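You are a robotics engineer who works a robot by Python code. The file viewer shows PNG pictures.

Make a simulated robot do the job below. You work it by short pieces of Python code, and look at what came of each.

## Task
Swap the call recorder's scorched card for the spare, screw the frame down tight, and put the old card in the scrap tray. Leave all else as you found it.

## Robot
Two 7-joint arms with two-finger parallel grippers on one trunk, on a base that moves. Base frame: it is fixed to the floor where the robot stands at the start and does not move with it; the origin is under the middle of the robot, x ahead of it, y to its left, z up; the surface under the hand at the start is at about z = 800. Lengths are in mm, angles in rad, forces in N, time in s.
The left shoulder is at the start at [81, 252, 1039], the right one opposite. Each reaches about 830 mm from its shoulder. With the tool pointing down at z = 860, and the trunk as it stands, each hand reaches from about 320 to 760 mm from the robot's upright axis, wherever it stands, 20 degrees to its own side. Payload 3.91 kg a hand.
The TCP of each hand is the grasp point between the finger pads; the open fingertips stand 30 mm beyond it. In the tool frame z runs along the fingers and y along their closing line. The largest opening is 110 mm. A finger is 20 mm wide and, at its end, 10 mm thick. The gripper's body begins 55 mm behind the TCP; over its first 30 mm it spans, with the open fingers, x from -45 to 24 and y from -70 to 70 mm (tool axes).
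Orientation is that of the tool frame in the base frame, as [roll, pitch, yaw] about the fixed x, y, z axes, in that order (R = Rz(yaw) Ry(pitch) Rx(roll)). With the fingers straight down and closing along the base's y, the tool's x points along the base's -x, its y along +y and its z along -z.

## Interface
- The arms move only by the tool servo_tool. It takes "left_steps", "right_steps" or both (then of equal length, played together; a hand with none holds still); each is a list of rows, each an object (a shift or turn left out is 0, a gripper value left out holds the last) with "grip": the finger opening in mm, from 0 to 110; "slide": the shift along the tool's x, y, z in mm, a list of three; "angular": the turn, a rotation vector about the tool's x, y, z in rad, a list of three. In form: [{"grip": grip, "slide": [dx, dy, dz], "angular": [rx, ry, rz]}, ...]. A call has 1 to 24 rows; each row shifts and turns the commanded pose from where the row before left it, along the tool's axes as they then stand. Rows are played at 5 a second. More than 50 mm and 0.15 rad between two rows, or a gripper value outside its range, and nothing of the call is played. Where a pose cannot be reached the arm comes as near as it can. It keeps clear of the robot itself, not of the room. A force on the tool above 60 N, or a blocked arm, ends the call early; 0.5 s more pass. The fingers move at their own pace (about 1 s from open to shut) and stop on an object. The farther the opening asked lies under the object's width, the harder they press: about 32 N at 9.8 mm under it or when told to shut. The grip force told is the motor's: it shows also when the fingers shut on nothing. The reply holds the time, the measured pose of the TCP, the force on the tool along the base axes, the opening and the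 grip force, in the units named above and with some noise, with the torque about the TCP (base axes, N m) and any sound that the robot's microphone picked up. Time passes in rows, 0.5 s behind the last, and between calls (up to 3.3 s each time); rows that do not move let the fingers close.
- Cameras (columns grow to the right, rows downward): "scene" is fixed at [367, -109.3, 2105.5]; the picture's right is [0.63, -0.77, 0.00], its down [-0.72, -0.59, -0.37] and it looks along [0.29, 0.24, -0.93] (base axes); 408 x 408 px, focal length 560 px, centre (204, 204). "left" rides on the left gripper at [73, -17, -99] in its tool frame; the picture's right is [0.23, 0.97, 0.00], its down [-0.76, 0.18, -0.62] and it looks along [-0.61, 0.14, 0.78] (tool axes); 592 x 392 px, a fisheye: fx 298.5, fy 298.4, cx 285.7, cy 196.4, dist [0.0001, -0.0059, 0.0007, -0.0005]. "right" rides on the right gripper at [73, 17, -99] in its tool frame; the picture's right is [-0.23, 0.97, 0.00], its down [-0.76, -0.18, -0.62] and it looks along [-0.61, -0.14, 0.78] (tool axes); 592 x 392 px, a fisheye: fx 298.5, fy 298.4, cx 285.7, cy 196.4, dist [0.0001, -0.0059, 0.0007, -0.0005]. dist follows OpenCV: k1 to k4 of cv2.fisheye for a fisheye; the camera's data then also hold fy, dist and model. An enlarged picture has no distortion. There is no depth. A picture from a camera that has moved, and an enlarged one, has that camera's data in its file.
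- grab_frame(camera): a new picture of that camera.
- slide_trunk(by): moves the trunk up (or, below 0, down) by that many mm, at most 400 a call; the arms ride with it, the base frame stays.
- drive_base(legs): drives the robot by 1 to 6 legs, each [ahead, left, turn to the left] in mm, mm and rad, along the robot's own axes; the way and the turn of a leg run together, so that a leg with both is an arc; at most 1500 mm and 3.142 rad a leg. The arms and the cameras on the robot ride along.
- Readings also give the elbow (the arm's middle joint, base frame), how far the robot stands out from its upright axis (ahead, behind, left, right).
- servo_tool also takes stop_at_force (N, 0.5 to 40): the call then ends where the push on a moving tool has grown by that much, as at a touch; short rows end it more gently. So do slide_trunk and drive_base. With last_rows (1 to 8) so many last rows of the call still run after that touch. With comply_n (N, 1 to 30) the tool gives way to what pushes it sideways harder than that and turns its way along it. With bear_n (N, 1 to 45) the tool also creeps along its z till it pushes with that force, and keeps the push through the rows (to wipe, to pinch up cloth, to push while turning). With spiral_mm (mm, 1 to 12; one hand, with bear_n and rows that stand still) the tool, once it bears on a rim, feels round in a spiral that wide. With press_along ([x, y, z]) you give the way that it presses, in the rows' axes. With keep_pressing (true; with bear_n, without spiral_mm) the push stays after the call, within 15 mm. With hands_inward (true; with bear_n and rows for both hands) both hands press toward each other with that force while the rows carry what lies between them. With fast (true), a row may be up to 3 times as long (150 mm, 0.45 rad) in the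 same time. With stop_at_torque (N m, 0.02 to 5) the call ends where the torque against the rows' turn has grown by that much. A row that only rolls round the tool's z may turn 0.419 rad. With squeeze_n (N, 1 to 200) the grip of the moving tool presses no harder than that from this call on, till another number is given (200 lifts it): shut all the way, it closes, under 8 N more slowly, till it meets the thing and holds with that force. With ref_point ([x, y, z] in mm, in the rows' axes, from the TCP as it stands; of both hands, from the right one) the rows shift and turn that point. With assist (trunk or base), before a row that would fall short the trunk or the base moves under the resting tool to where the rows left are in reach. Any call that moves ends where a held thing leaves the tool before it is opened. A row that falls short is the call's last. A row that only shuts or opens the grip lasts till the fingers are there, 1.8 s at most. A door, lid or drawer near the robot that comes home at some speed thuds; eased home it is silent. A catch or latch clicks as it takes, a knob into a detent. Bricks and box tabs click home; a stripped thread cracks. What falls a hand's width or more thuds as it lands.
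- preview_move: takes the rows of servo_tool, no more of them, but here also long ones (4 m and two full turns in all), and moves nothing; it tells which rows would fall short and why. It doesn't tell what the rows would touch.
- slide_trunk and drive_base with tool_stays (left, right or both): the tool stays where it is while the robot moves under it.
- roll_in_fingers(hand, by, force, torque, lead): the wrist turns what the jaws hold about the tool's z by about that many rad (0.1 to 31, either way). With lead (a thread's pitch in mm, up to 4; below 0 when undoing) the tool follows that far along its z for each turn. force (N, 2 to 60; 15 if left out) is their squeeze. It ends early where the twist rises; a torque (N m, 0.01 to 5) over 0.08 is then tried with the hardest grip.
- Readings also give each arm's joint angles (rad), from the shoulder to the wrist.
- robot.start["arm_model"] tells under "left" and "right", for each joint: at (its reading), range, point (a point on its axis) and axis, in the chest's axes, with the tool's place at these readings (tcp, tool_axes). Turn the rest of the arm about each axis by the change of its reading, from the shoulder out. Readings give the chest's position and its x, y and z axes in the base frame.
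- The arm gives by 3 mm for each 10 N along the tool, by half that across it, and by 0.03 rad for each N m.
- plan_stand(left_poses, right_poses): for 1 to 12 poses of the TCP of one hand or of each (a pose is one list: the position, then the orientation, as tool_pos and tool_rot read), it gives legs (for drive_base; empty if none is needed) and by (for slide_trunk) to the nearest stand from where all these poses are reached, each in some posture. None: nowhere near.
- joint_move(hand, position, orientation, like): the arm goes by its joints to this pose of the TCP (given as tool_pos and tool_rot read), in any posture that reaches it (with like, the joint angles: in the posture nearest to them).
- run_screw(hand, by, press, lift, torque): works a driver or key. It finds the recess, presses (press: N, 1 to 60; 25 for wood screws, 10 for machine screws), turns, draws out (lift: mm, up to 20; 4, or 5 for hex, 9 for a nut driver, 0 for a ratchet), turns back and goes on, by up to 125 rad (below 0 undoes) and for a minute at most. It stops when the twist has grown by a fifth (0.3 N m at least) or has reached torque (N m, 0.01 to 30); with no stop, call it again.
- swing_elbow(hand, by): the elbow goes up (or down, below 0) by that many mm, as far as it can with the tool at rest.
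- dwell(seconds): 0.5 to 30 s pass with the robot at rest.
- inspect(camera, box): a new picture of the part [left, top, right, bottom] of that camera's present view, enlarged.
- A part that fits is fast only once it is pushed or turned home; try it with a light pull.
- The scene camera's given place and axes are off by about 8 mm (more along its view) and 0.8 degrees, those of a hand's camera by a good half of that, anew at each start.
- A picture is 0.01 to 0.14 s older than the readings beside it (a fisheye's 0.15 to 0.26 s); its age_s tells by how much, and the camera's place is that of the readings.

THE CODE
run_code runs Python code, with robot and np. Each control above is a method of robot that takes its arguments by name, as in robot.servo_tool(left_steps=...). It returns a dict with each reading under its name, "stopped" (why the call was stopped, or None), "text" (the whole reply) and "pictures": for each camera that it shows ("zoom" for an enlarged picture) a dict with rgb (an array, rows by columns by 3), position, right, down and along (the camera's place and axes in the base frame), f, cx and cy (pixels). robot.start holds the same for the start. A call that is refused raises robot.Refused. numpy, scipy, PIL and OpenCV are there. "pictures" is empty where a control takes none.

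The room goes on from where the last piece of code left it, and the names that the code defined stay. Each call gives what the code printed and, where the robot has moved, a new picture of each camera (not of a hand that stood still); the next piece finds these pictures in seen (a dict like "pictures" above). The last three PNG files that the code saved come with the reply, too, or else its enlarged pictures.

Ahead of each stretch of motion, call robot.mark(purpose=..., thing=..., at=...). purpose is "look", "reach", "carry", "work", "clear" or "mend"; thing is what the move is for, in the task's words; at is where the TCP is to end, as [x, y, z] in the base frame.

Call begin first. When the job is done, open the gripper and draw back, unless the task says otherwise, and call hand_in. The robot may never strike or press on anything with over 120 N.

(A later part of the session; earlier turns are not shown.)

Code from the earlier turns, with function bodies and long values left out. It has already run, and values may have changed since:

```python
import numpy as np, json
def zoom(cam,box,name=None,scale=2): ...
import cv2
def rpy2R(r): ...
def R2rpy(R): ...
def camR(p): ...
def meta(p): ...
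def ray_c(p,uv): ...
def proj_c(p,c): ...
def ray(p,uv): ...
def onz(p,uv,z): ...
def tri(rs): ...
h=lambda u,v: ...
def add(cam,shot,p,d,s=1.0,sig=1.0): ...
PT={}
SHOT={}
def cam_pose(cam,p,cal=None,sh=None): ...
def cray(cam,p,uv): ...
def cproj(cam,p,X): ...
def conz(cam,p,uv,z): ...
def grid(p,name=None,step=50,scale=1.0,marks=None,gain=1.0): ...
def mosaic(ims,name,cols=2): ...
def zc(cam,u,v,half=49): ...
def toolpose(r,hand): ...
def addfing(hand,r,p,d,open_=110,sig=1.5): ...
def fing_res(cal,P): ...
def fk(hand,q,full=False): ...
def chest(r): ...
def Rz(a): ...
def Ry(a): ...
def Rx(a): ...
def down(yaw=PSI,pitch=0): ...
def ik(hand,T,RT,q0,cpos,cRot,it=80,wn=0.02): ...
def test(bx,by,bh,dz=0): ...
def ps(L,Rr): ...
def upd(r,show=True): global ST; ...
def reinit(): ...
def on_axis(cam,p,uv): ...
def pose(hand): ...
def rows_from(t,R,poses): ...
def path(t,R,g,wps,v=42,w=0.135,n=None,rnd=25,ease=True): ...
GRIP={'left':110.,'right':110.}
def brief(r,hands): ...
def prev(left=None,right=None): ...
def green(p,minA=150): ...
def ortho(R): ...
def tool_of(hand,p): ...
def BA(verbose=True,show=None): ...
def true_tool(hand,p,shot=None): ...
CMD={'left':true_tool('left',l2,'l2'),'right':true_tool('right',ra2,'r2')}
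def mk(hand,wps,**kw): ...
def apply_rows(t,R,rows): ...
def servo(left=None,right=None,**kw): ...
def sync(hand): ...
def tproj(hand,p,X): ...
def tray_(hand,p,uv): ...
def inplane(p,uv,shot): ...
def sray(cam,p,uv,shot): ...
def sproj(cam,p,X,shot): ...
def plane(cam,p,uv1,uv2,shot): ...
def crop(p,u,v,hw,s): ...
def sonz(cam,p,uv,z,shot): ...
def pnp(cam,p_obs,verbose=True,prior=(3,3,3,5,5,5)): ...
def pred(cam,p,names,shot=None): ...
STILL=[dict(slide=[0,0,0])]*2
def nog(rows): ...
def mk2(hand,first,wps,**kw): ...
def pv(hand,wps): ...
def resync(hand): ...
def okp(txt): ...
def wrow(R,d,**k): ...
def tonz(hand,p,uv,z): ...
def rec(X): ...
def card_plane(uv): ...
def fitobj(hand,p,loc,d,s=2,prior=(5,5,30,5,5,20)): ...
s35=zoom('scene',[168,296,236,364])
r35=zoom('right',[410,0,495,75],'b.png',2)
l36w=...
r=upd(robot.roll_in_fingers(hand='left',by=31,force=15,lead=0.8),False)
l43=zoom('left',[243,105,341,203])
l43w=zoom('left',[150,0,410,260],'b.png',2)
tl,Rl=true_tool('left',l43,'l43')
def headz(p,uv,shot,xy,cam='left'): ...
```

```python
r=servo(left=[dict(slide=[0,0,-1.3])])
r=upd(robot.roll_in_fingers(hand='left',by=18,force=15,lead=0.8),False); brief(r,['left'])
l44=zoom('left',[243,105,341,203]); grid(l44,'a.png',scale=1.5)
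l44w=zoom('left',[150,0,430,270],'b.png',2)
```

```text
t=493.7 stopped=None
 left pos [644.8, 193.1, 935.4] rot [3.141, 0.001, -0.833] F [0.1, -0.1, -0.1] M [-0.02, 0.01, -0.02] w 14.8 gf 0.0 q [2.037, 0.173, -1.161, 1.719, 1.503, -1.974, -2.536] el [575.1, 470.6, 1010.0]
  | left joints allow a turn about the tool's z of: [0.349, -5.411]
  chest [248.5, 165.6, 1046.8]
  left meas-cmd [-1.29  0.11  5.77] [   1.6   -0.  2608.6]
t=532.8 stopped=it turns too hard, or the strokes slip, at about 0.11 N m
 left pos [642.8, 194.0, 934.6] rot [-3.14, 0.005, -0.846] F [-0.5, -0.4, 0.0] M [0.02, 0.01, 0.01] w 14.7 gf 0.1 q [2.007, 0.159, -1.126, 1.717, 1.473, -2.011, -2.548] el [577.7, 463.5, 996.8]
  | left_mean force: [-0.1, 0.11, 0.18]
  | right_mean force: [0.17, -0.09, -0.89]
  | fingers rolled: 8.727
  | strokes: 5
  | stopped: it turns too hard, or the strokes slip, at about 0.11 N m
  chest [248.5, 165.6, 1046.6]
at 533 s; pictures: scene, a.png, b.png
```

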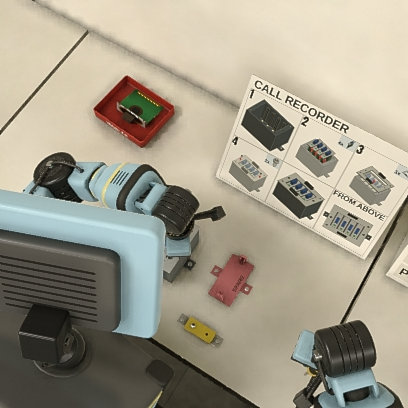

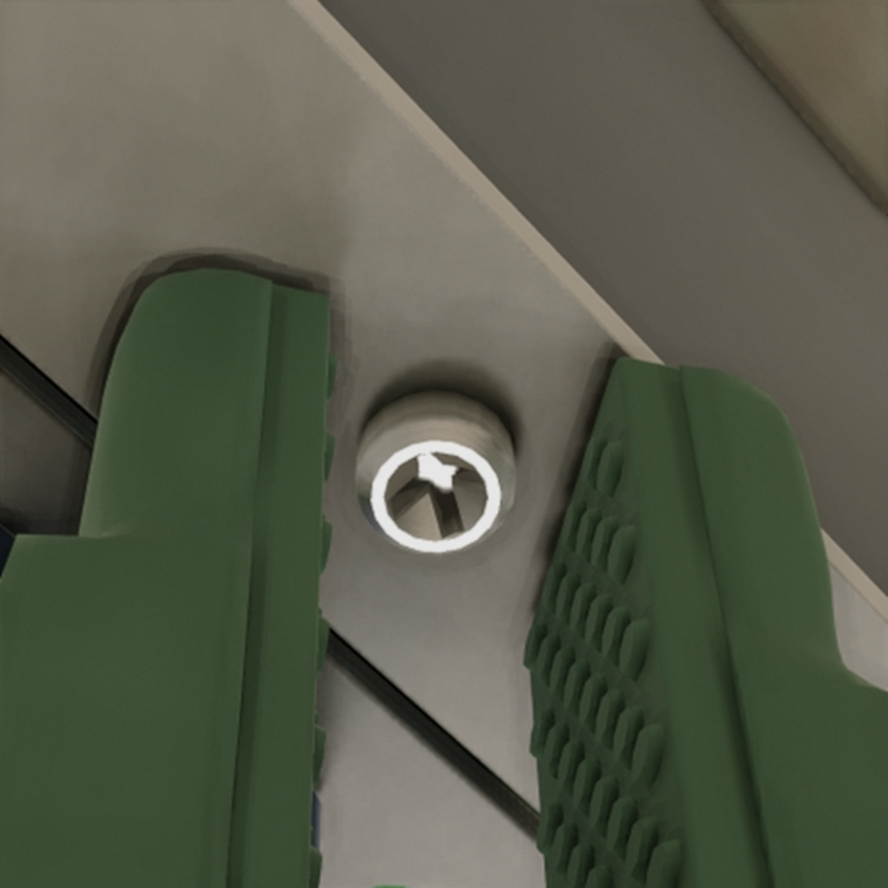

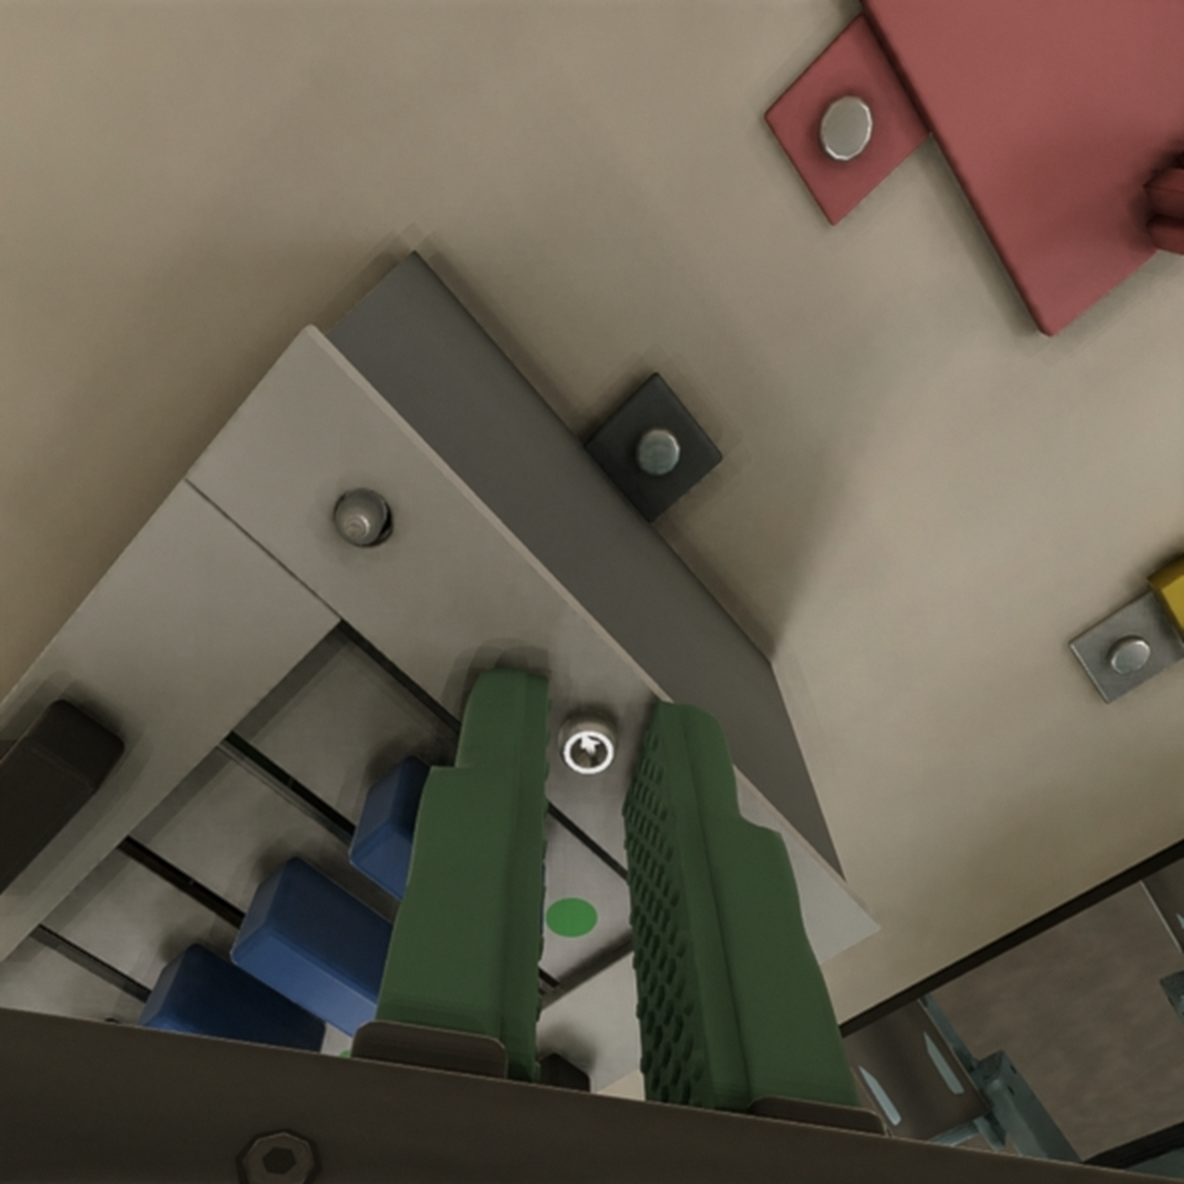

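```python
resync('left'); GRIP['left']=15; t0,R0=CMD['left']; y0=-0.846-np.pi
RY2=down(-2.4); HLp=np.array([538.55,71.8,813.4]); tgt=HLp+[0,0,39]
rows=mk2('left',[(t0+[0,0,10],None,17)],[(np.array([622,165,962.]),down(y0+0.35),18),(np.array([560,92,925.]),down(-2.75),18),(tgt+[0,0,18],down(-2.45),18),(tgt,RY2,18)],rnd=12)+STILL
t,R=CMD['left']
for row in rows: t,R=apply_rows(t,R,[row]); print((t+R@[0,0,31]).round(),(t+R@[95,-20,-75]).round(),end=' | ')
txt=robot.preview_move(left_steps=rows)['text']; print(len(rows),txt)
if okp(txt):
    robot.mark(purpose='reach',thing='left frame screw',at=[float(x) for x in HLp+[0,0,27]])
    r=servo(left=rows)
    l45=zoom('left',[243,105,341,203]); grid(l45,'a.png',scale=2,marks={'ax%d'%z:tproj('left',l45,[0,0,z]) for z in (39,)})
    l45w=zoom('left',[190,50,410,260],'b.png',2)
```

```text
[644. 193. 914.] [ 722.  135. 1020.] | [639. 187. 918.] [ 721.  135. 1024.] | [631. 176. 924.] [ 719.  136. 1030.] | [622. 165. 930.] [ 715.  137. 1036.] | [613. 155. 926.] [ 709.  139. 1032.] | [604. 144. 920.] [ 701.  141. 1026.] | [595. 133. 915.] [ 691.  143. 1021.] | [585. 122. 909.] [ 680.  145. 1015.] | [576. 111. 904.] [ 667.  146. 1010.] | [567. 100. 898.] [ 652.  147. 1004.] | [558.  90. 888.] [636. 147. 994.] | [548.  81. 864.] [618. 148. 970.] | [539.  73. 838.] [600. 148. 944.] | [539.  72. 821.] [595. 151. 927.] | [539.  72. 821.] [595. 151. 927.] | [539.  72. 821.] [595. 151. 927.] | 16 every row is in reach
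t=536.2 stopped=None
 left pos [540.4, 71.9, 852.2] rot [3.139, 0.001, 0.739] F [-0.4, 0.3, 0.5] M [0.05, 0.02, 0.01] w 16.8 gf 0.1 q [2.222, -0.094, -1.599, 1.77, 1.621, -1.524, -0.604] el [578.7, 378.0, 1052.4]
  | left_mean force: [-0.04, -0.43, -0.32]
  | right_mean force: [0.1, -0.39, -1.51]
  | left joints allow a turn about the tool's z of: [2.269, -3.665]
  chest [249.1, 164.1, 1046.1]
  left meas-cmd [ 1.85  0.1  -0.2 ] [-2.6 -1.  -2.6]
at 536 s; pictures: scene, left, a.png, b.png
```

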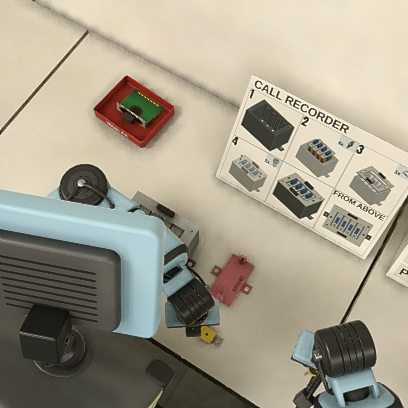

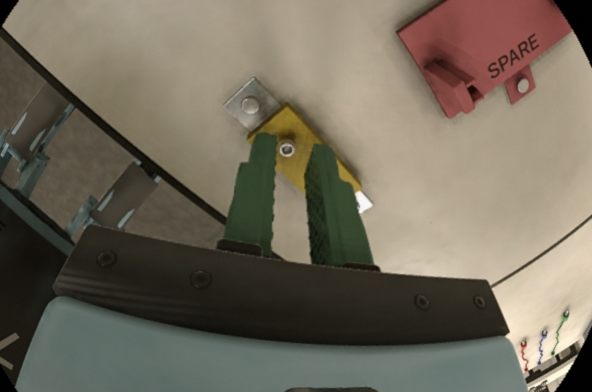

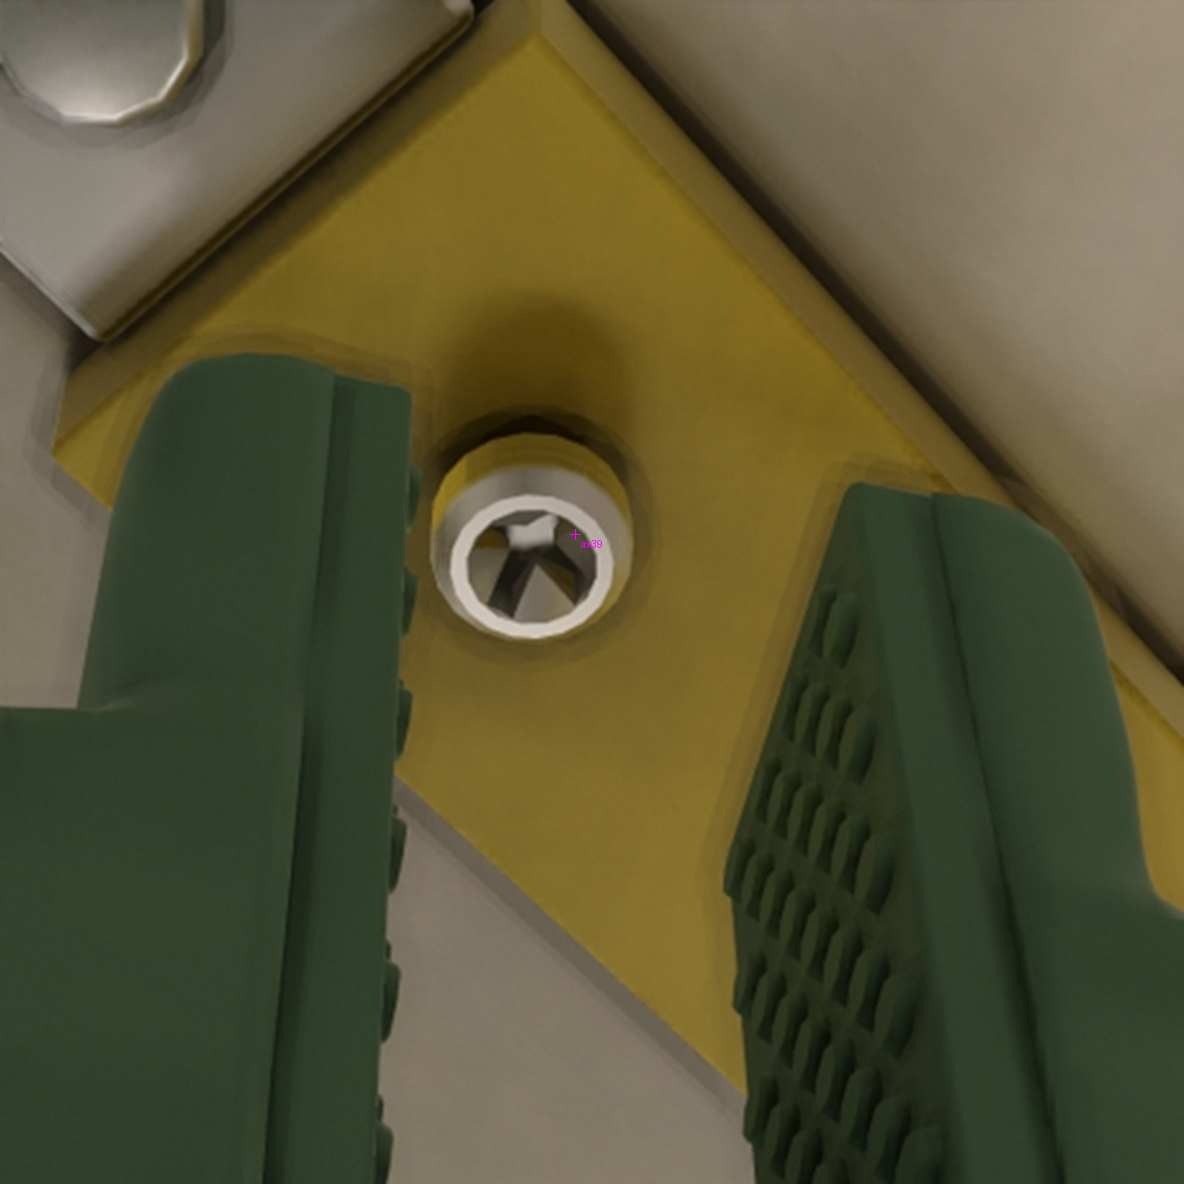

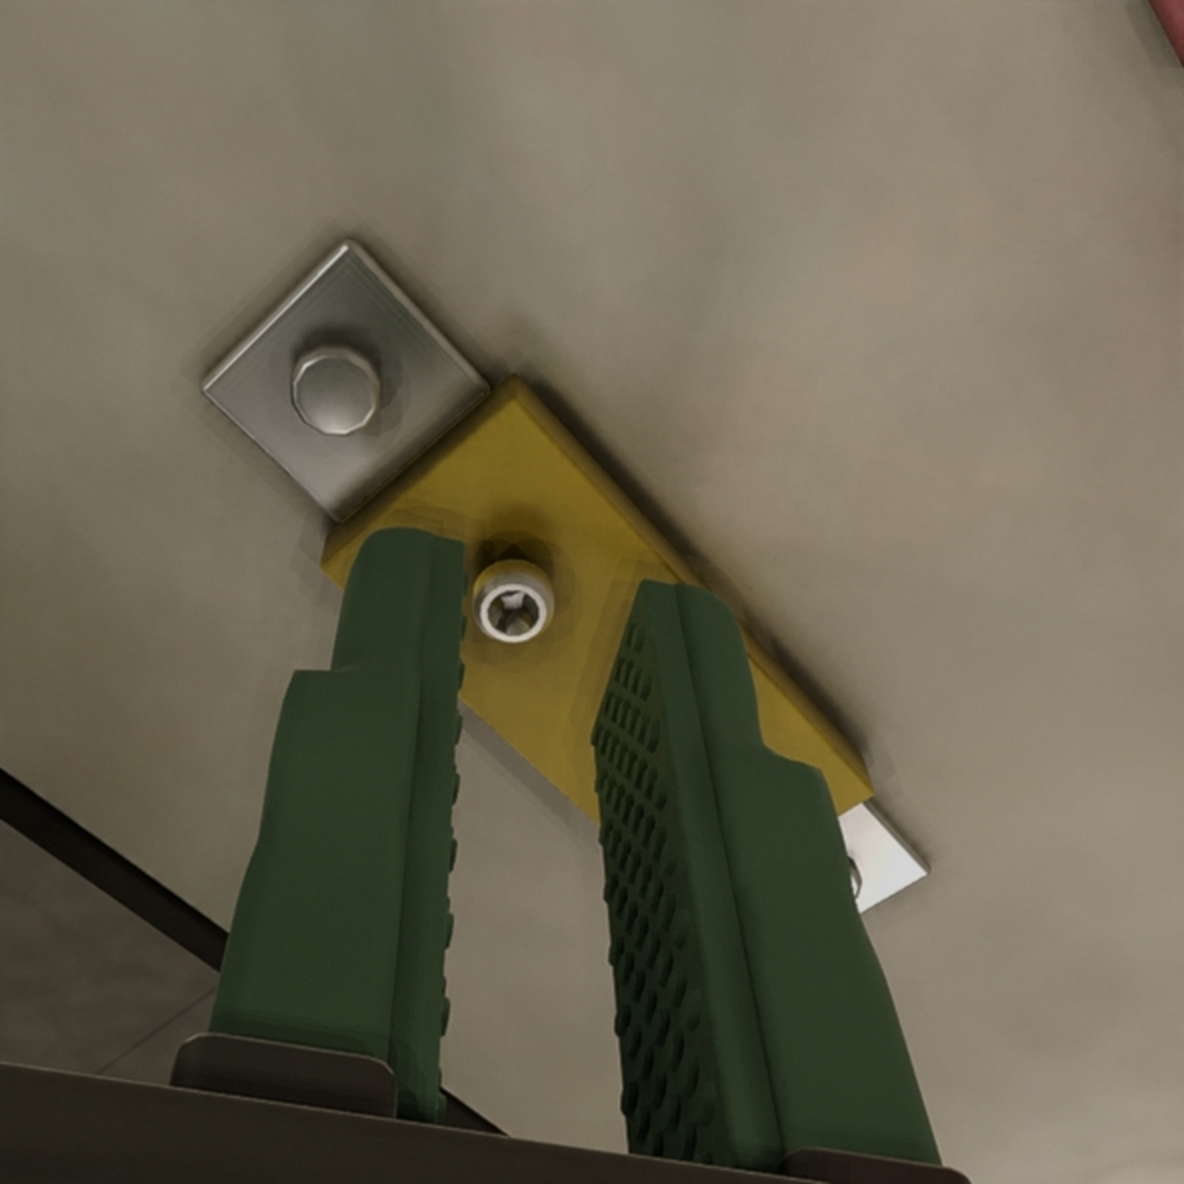

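```python
SHOT['l45']=pnp('left',[(l45w,dict(ybL=(336,391),yFL=(517,396),yFR=(875,796)),2)],prior=(1.2,1.2,1.2,2,2,2))
tl,Rl=true_tool('left',l45,'l45'); print(tl,CMD['left'][0])
HL2=tri([sray('left',l45,h(532,566),'l45'),sray('left',l36w,h(757,636),'l36'),sray('right',r35,h(733,659),'r35'),cray('scene',s35,np.array([185,298])/5+114)]); print(HL2)
Xt=Rl.T@(sonz('left',l45,h(532,566),HL2[0][2],'l45')-tl); print(Xt)
assert np.linalg.norm(Xt[:2])<3.5 and 37<Xt[2]<41
CMD['left']=(tl,CMD['left'][1])
dz=float(Xt[2]-26.8)
r=servo(left=[dict(slide=[float(Xt[0]),float(Xt[1]),dz*0.3]),dict(slide=[0,0,dz*0.45]),dict(slide=[0,0,dz*0.25]),dict(grip=0)]+STILL,squeeze_n=20)
l46=zoom('left',[243,105,341,203]); grid(l46,'a.png',scale=1.5,marks={'ax%d'%z:tproj('left',l46,[0,0,z]) for z in (27,39)})
```

```text
pnp [ 0.43 -0.01  1.5   0.43  0.89 -2.18] +- [0.33 0.37 0.58 1.92 1.89 1.8 ] res [-0.1  1.3 -0.4  0.1  0.8 -1.7]
[540.92  71.83 851.07] [538.55  71.8  852.4 ]
(array([538.67,  71.94, 813.  ]), [np.float64(0.1), np.float64(0.1), np.float64(0.2), np.float64(0.1)])
[-1.45 -1.63 38.07]
t=538.2 stopped=None
 left pos [537.7, 71.0, 840.6] rot [3.139, 0.0, 0.739] F [0.4, 0.2, -0.4] M [-0.03, 0.01, 0.0] w 7.8 gf 22.7 q [2.203, -0.098, -1.618, 1.777, 1.6, -1.511, -0.593] el [578.0, 377.5, 1047.0]
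  | left_mean force: [-0.17, -0.15, 0.36]
  | right_mean force: [0.01, 0.18, -0.9]
  | left joints allow a turn about the tool's z of: [2.269, -3.491]
  chest [249.1, 164.1, 1046.1]
  left meas-cmd [-1.05 -1.05  0.8 ] [-1.9 -1.7 -2.6]
at 538 s; pictures: scene, left, a.png
```

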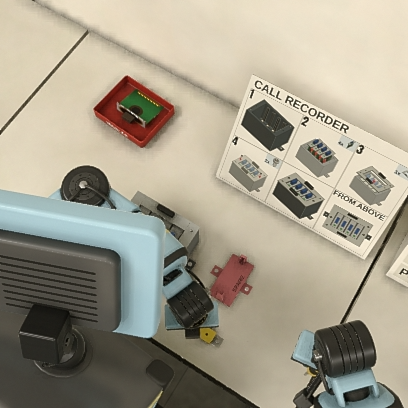

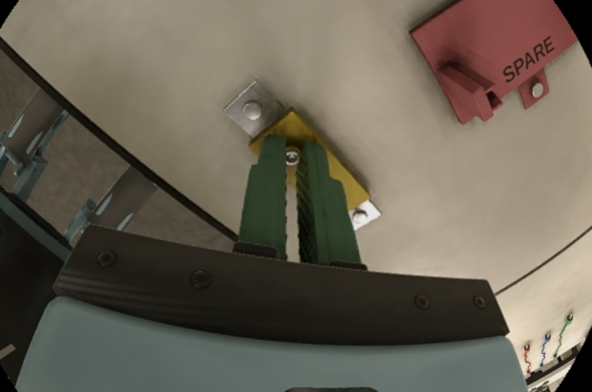

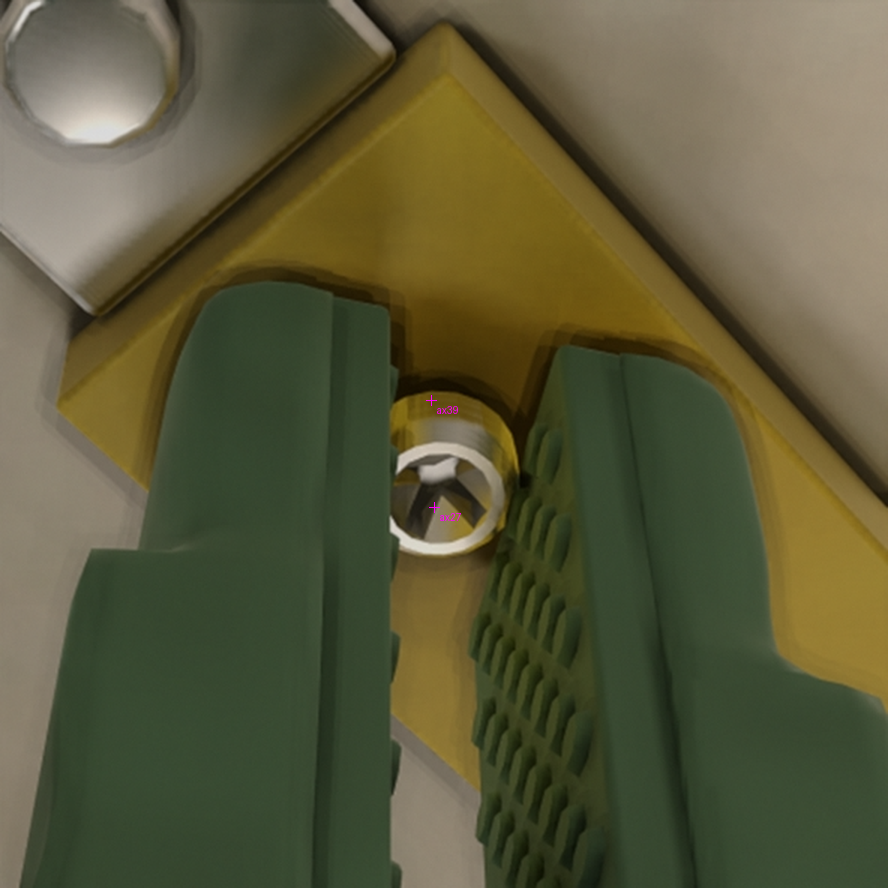

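```python
t0,R0=CMD['left']; RL2=down(-1.3); tgt=np.array([PT['thL'][0],PT['thL'][1],945.8])
rows=mk2('left',[(t0+[0,0,8],None,None)],[(np.array([548,100,930.]),down(-2.25),None),(np.array([580,190,972.]),down(-1.9),None),(np.array([622,328,970.]),down(-1.38),None),(tgt+[0,0,8],RL2,None),(tgt,RL2,None)],rnd=12,v=38)+STILL
t,R=CMD['left']
for row in rows: t,R=apply_rows(t,R,[row]); print((t+R@[0,0,39]).round(),end=' ')
txt=robot.preview_move(left_steps=rows)['text']; print(len(rows),txt)
if okp(txt):
    robot.mark(purpose='carry',thing='left frame screw',at=[float(tgt[0]),float(tgt[1]),938.])
    r=servo(left=rows)
    l47=zoom('left',[243,105,341,203]); grid(l47,'a.png',scale=2,marks={'ax%d'%z:tproj('left',l47,[0,0,z]) for z in (27,39,44)})
    l47w=zoom('left',[160,35,420,295],'b.png',2)
```

```text
[539.  72. 809.] [541.  79. 830.] [545.  91. 864.] [551. 107. 894.] [562. 139. 909.] [573. 170. 924.] [584. 203. 933.] [594. 237. 932.] [605. 272. 932.] [615. 307. 931.] [624. 335. 921.] [626. 339. 907.] [626. 339. 907.] [626. 339. 907.] 14 every row is in reach
t=541.1 stopped=None
 left pos [626.1, 337.9, 947.0] rot [-3.141, -0.004, 1.841] F [0.5, 0.2, 0.2] M [0.01, 0.0, 0.03] w 7.8 gf 22.7 q [2.342, 0.674, -1.473, 1.991, 1.791, -1.707, -0.026] el [510.6, 619.3, 1090.3]
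  | left_mean force: [0.25, -0.01, -0.17]
  | right_mean force: [0.14, -0.12, -0.85]
  | left joints allow a turn about the tool's z of: [2.967, -3.142]
  chest [248.0, 165.5, 1046.7]
  left meas-cmd [-0.   -1.52  1.2 ] [ 3.7  1.6 -0.6]
at 541 s; pictures: scene, left, a.png, b.png
```

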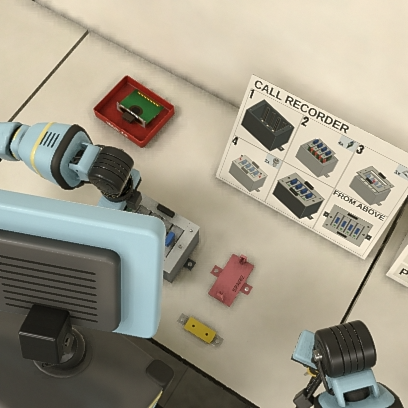

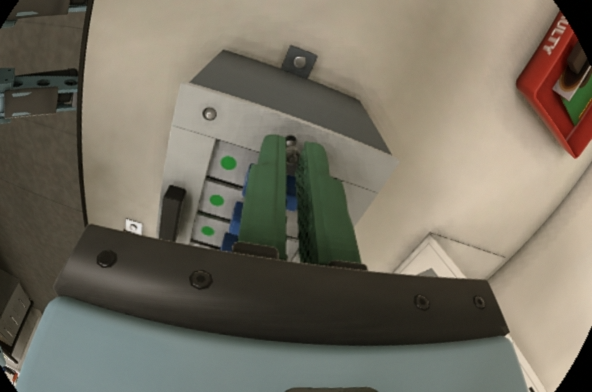

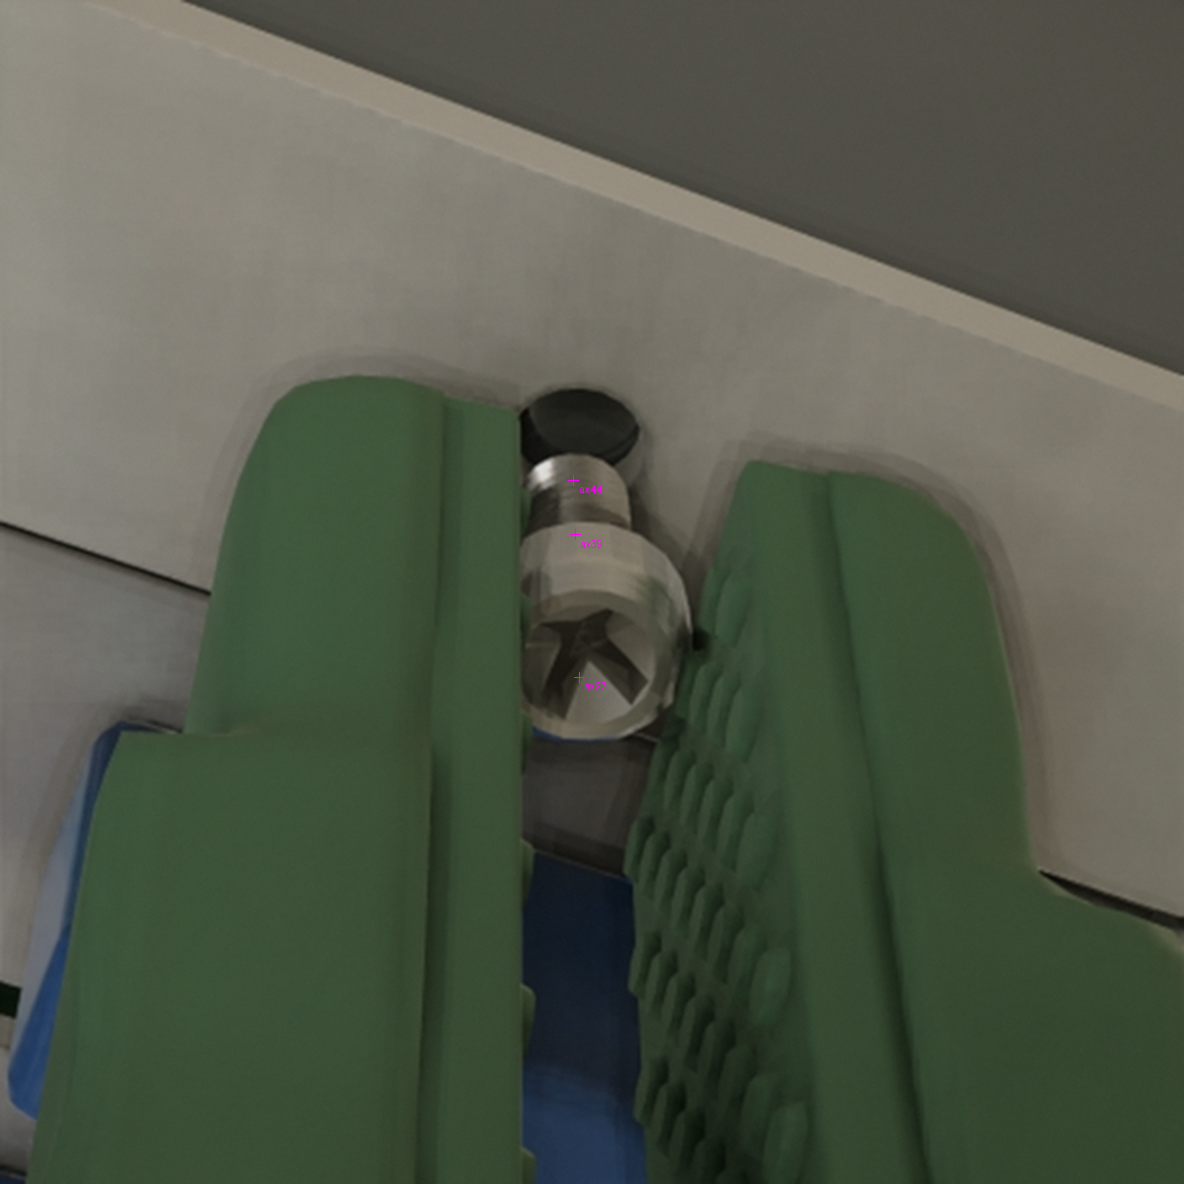

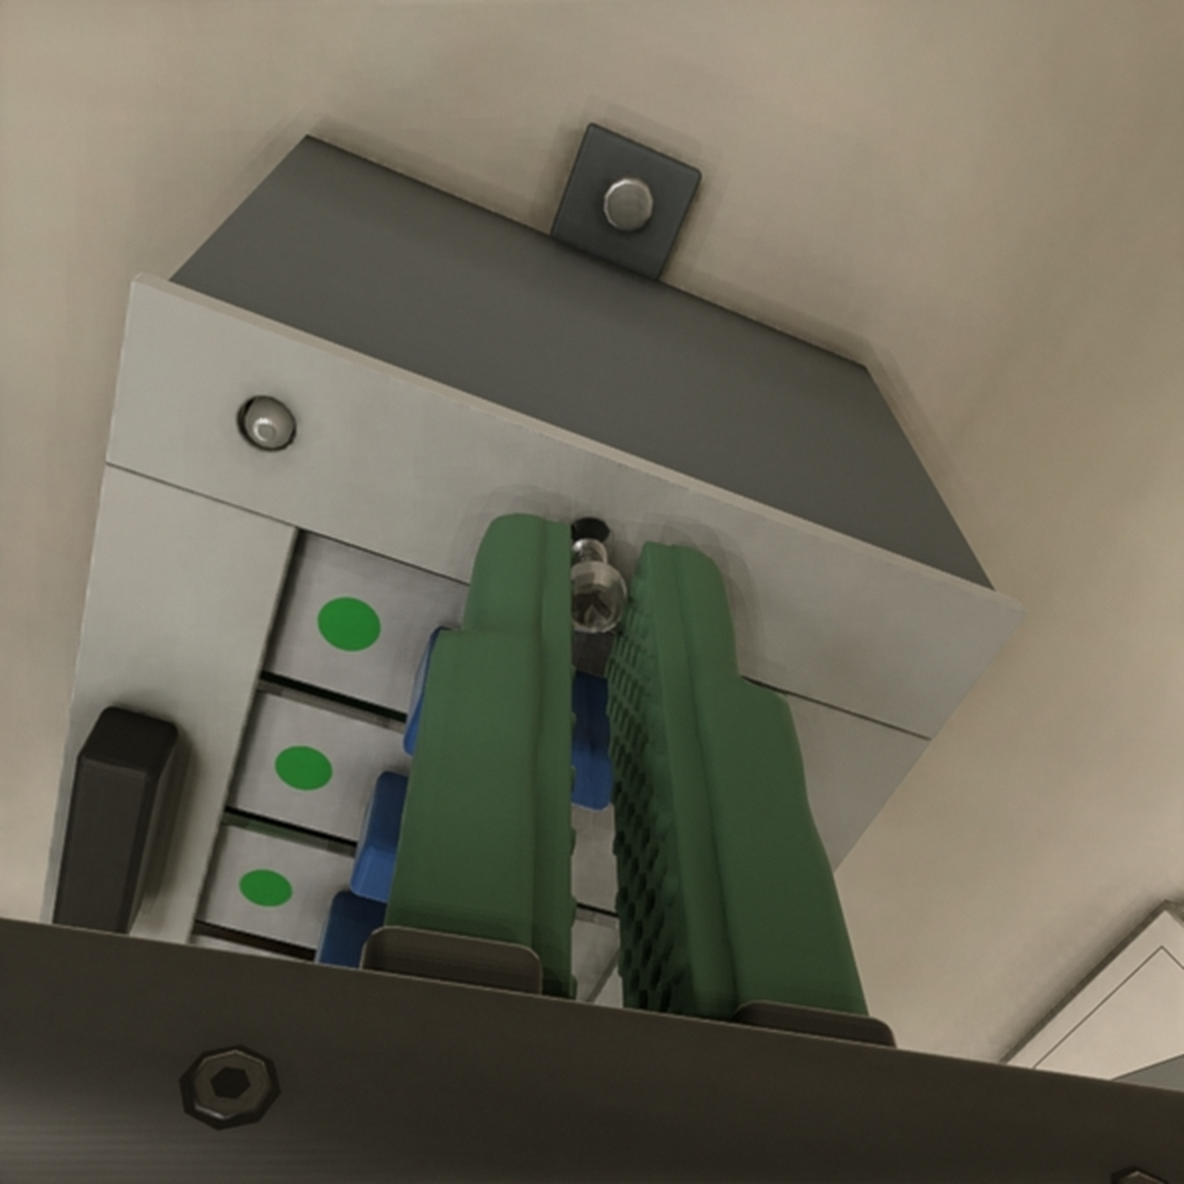

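```python
SHOT['l47']=pnp('left',[(l47w,dict(dot1=(349,624),dot2=(303,767),dot3=(266,888),tabL=(628,205),NL=(133,281),FL=(1026,611),holeNL=(266,423),seamNL=(106,462),seamFL=(931,738),wNL=(296,527)),2)],prior=(1.2,1.2,1.2,2,2,2))
tl,Rl=true_tool('left',l47,'l47'); print(tl,R2rpy(Rl).round(4).tolist(),CMD['left'][0])
X=sonz('left',l47,h(579,449),902.15,'l47'); Xt=Rl.T@(X-tl); print('frame hole',X,Xt,'thread',PT['thL'],Rl.T@(PT['thL']-tl))
print('head',[tonz('left',l47,h(589,664),z) for z in (27,27.5)],'tip rim',[tonz('left',l47,h(578,455),z) for z in (39.2,39.7)])
d=Xt[:2]-[1.0,0.0]; assert np.linalg.norm(d)<2.5
CMD['left']=(tl,CMD['left'][1]); dz=float(Xt[2]-39.3-1.5)
r=servo(left=[dict(slide=[float(d[0]),float(d[1]),dz*0.6]),dict(slide=[0,0,dz*0.4])]+STILL)
l48=zoom('left',[243,105,341,203]); mosaic([crop(l48,296,280,90,5)],'a.png',cols=1)
l48w=zoom('left',[160,35,420,295]); print([ (c*2).round(1) for c,a in green(l48w)],[ (c*2).round(1) for c,a in green(l47w)])
```

```text
pnp [ 0.52  0.57  0.21 -1.18 -0.74  0.27] +- [0.34 0.31 0.29 1.67 1.75 1.34] res [-1.2  0.8 -0.6  0.9  0.3  0.1 -0.6  0.   0.5 -0.7 -0.5  0.1  0.5 -0.3  0.5 -0.4  0.5 -0.1  0.4  0. ]
[626.82 338.22 946.64] [-3.1394, -0.0029, 1.8395] [626.1  339.42 945.8 ]
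frame hole [626.27 339.6  902.15] [ 1.34 -0.06 44.49] thread [626.1  339.42 898.64] [ 1.2  -0.26 48.  ]
head [array([ 0.71,  0.25, 27.  ]), array([ 0.42,  0.33, 27.5 ])] tip rim [array([ 3.74, -0.76, 39.2 ]), array([ 3.48, -0.7 , 39.7 ])]
t=542.0 stopped=None
 left pos [624.9, 338.0, 943.9] rot [-3.141, -0.004, 1.839] F [-0.3, 0.2, -0.8] M [0.03, -0.01, -0.04] w 7.8 gf 22.7 q [2.339, 0.679, -1.489, 2.0, 1.782, -1.691, -0.028] el [507.5, 621.9, 1092.7]
  | left_mean force: [-0.32, 0.01, -0.2]
  | right_mean force: [0.29, -0.2, -1.19]
  | left joints allow a turn about the tool's z of: [2.967, -3.142]
  chest [248.2, 165.7, 1049.3]
  left meas-cmd [-1.77 -0.53  0.95] [ 3.7  1.6 -2.6]
[array([348.8, 643.5]), array([303.6, 786.9]), array([265.7, 906.5])] [array([348.9, 624.2]), array([303.5, 768.3]), array([265.6, 888.2])]
at 542 s; pictures: scene, left, a.png
```

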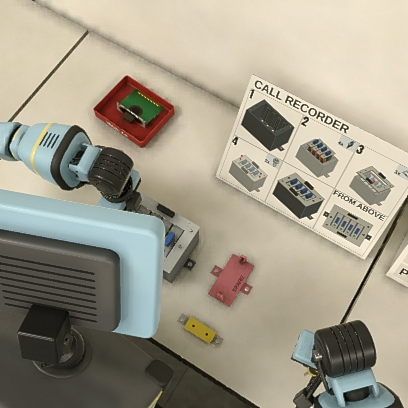

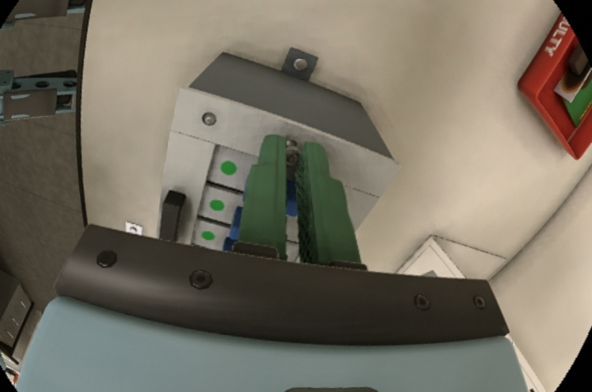

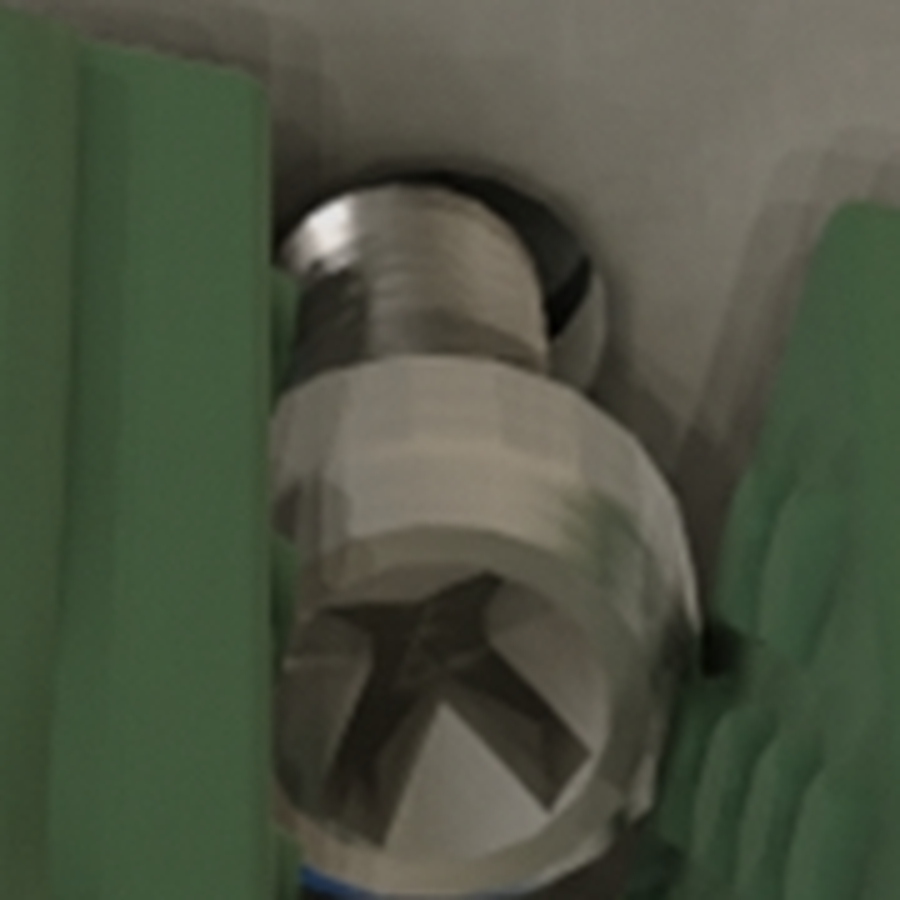

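```python
grid(l48w,'b.png',scale=2)
def track(p0,p1,uvs,hw=14,sr=22):
    g0=cv2.cvtColor(p0['rgb'],cv2.COLOR_RGB2GRAY).astype(np.float32); g1=cv2.cvtColor(p1['rgb'],cv2.COLOR_RGB2GRAY).astype(np.float32); out={}
    for n,uv in uvs.items():
        u,v=(np.array(uv)/2).round().astype(int); T=g0[v-hw:v+hw+1,u-hw:u+hw+1]; S=g1[v-hw-sr:v+hw+sr+1,u-hw-sr:u+hw+sr+1]
        m=cv2.matchTemplate(S,T,cv2.TM_CCOEFF_NORMED); j,i=np.unravel_index(m.argmax(),m.shape)
        sub=lambda a,b,c:0.5*(a-c)/(a-2*b+c)
        out[n]=tuple(np.array(uv)+2*np.array([i-sr+sub(*m[j,i-1:i+2]),j-sr+sub(*m[j-1:j+2,i])]))
    return out
tk=track(l47w,l48w,dict(dot1=(349,624),dot2=(303,767),dot3=(266,888),tabL=(628,205),NL=(133,281),FL=(1026,611),holeNL=(266,423),seamNL=(106,462),seamFL=(931,738),wNL=(296,527)))
SHOT['l48']=pnp('left',[(l48w,tk,2)],prior=(1.2,1.2,1.2,2,2,2))
tl,Rl=true_tool('left',l48,'l48'); print(tl,R2rpy(Rl).round(4).tolist(),CMD['left'][0])
X=sonz('left',l48,(206+438/5,190+322/5),902.15,'l48'); Xt=Rl.T@(X-tl); print(X,Xt)
```

```text
pnp [ 1.57 -0.14  0.17 -1.05 -0.59  0.93] +- [0.34 0.3  0.28 1.67 1.75 1.33] res [-1.3  0.7 -1.   0.9  0.2  0.1 -0.7 -0.   0.5 -0.7 -0.5  0.2  0.6 -0.5  0.9 -0.3  0.6 -0.   0.5 -0.1]
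[625.75 339.11 943.38] [-3.1414, -0.0027, 1.838] [626.67 338.53 942.95]
[626.19 339.54 902.15] [ 0.19  0.54 41.23]
at 542 s; pictures: b.png
```

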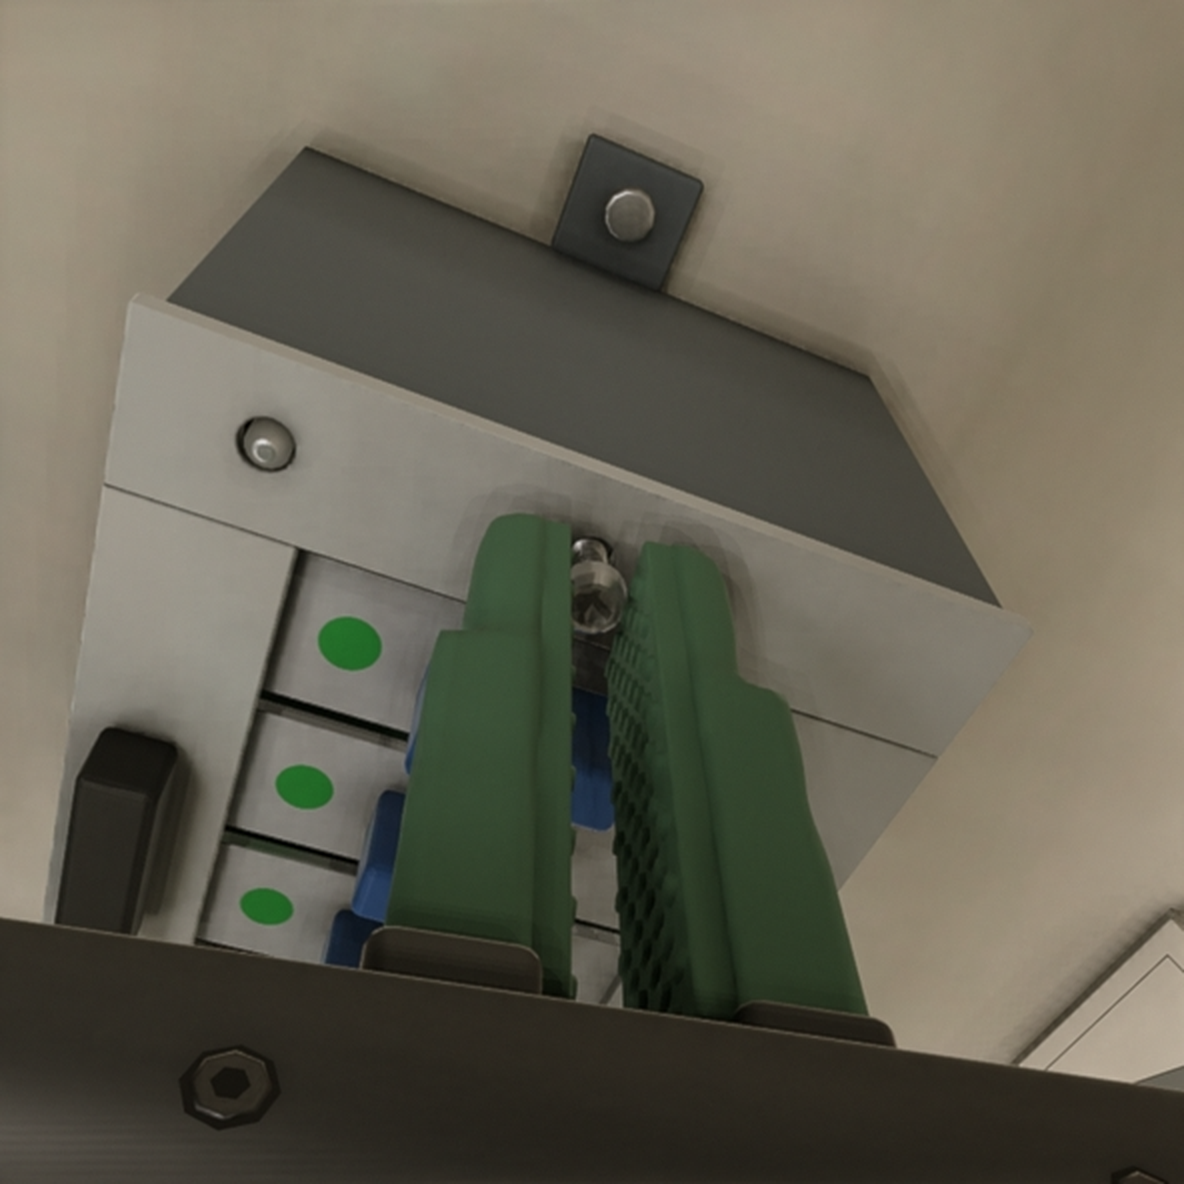

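```python
CMD['left']=(tl,CMD['left'][1])
robot.mark(purpose='work',thing='left frame screw',at=[float(PT['thL'][0]),float(PT['thL'][1]),934.])
r=servo(left=[dict(slide=[-1.15,0.85,0.4])]+[dict(slide=[0,0,0.8])]*9+STILL,stop_at_force=3)
l49=zoom('left',[243,105,341,203]); mosaic([crop(l49,296,280,90,5)],'a.png',cols=1)
```

```text
t=543.7 stopped=stopped in row 6 (left hand): the force on the tool changed by as much as was asked; the commanded pose now lies on the row's line, as far along as the tool got
 left pos [624.8, 337.9, 939.4] rot [-3.141, -0.004, 1.839] F [-0.4, -0.1, 0.1] M [0.01, -0.02, -0.05] w 7.8 gf 22.4 q [2.334, 0.674, -1.491, 2.002, 1.777, -1.688, -0.024] el [508.5, 616.7, 1089.6]
  | left joints allow a turn about the tool's z of: [2.967, -3.142]
  | stopped in row 6 (left hand): the force on the tool changed by as much as was asked; the commanded pose now lies on the row's line, as far along as the tool got
  chest [248.1, 165.7, 1049.3]
  left meas-cmd [-2.08 -0.33  3.62] [ 3.7  1.6 -2.6]
at 544 s; pictures: scene, a.png
```

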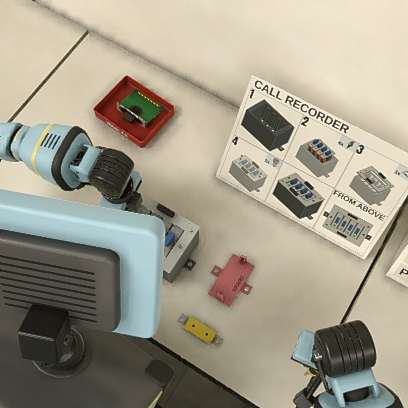

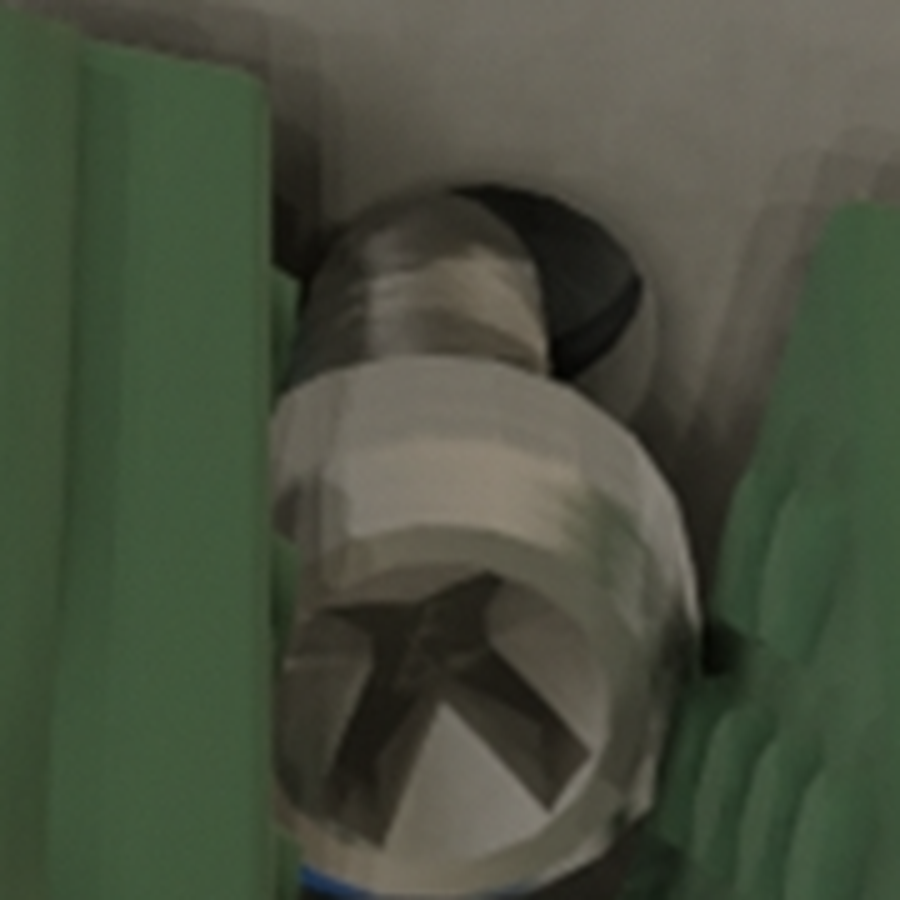

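```python
r=servo(left=[dict(slide=[0,0.7,-0.5]),dict(slide=[-0.1,0.7,0])]+STILL)
l50=zoom('left',[243,105,341,203]); mosaic([crop(l50,296,280,90,5)],'a.png',cols=1)
```

```text
t=544.5 stopped=None
 left pos [627.2, 337.8, 941.2] rot [-3.141, -0.004, 1.839] F [-0.1, 0.1, 1.0] M [-0.03, -0.01, 0.02] w 7.8 gf 22.6 q [2.334, 0.675, -1.489, 1.997, 1.777, -1.689, -0.03] el [510.3, 620.3, 1091.2]
  | left_mean force: [-0.15, -0.01, -0.12]
  | right_mean force: [0.09, 0.06, -0.7]
  | left joints allow a turn about the tool's z of: [2.967, -3.142]
  chest [248.1, 165.8, 1049.3]
  left meas-cmd [-1.06 -0.71  4.92] [ 3.7  1.6 -2.6]
at 545 s; pictures: scene, a.png
```

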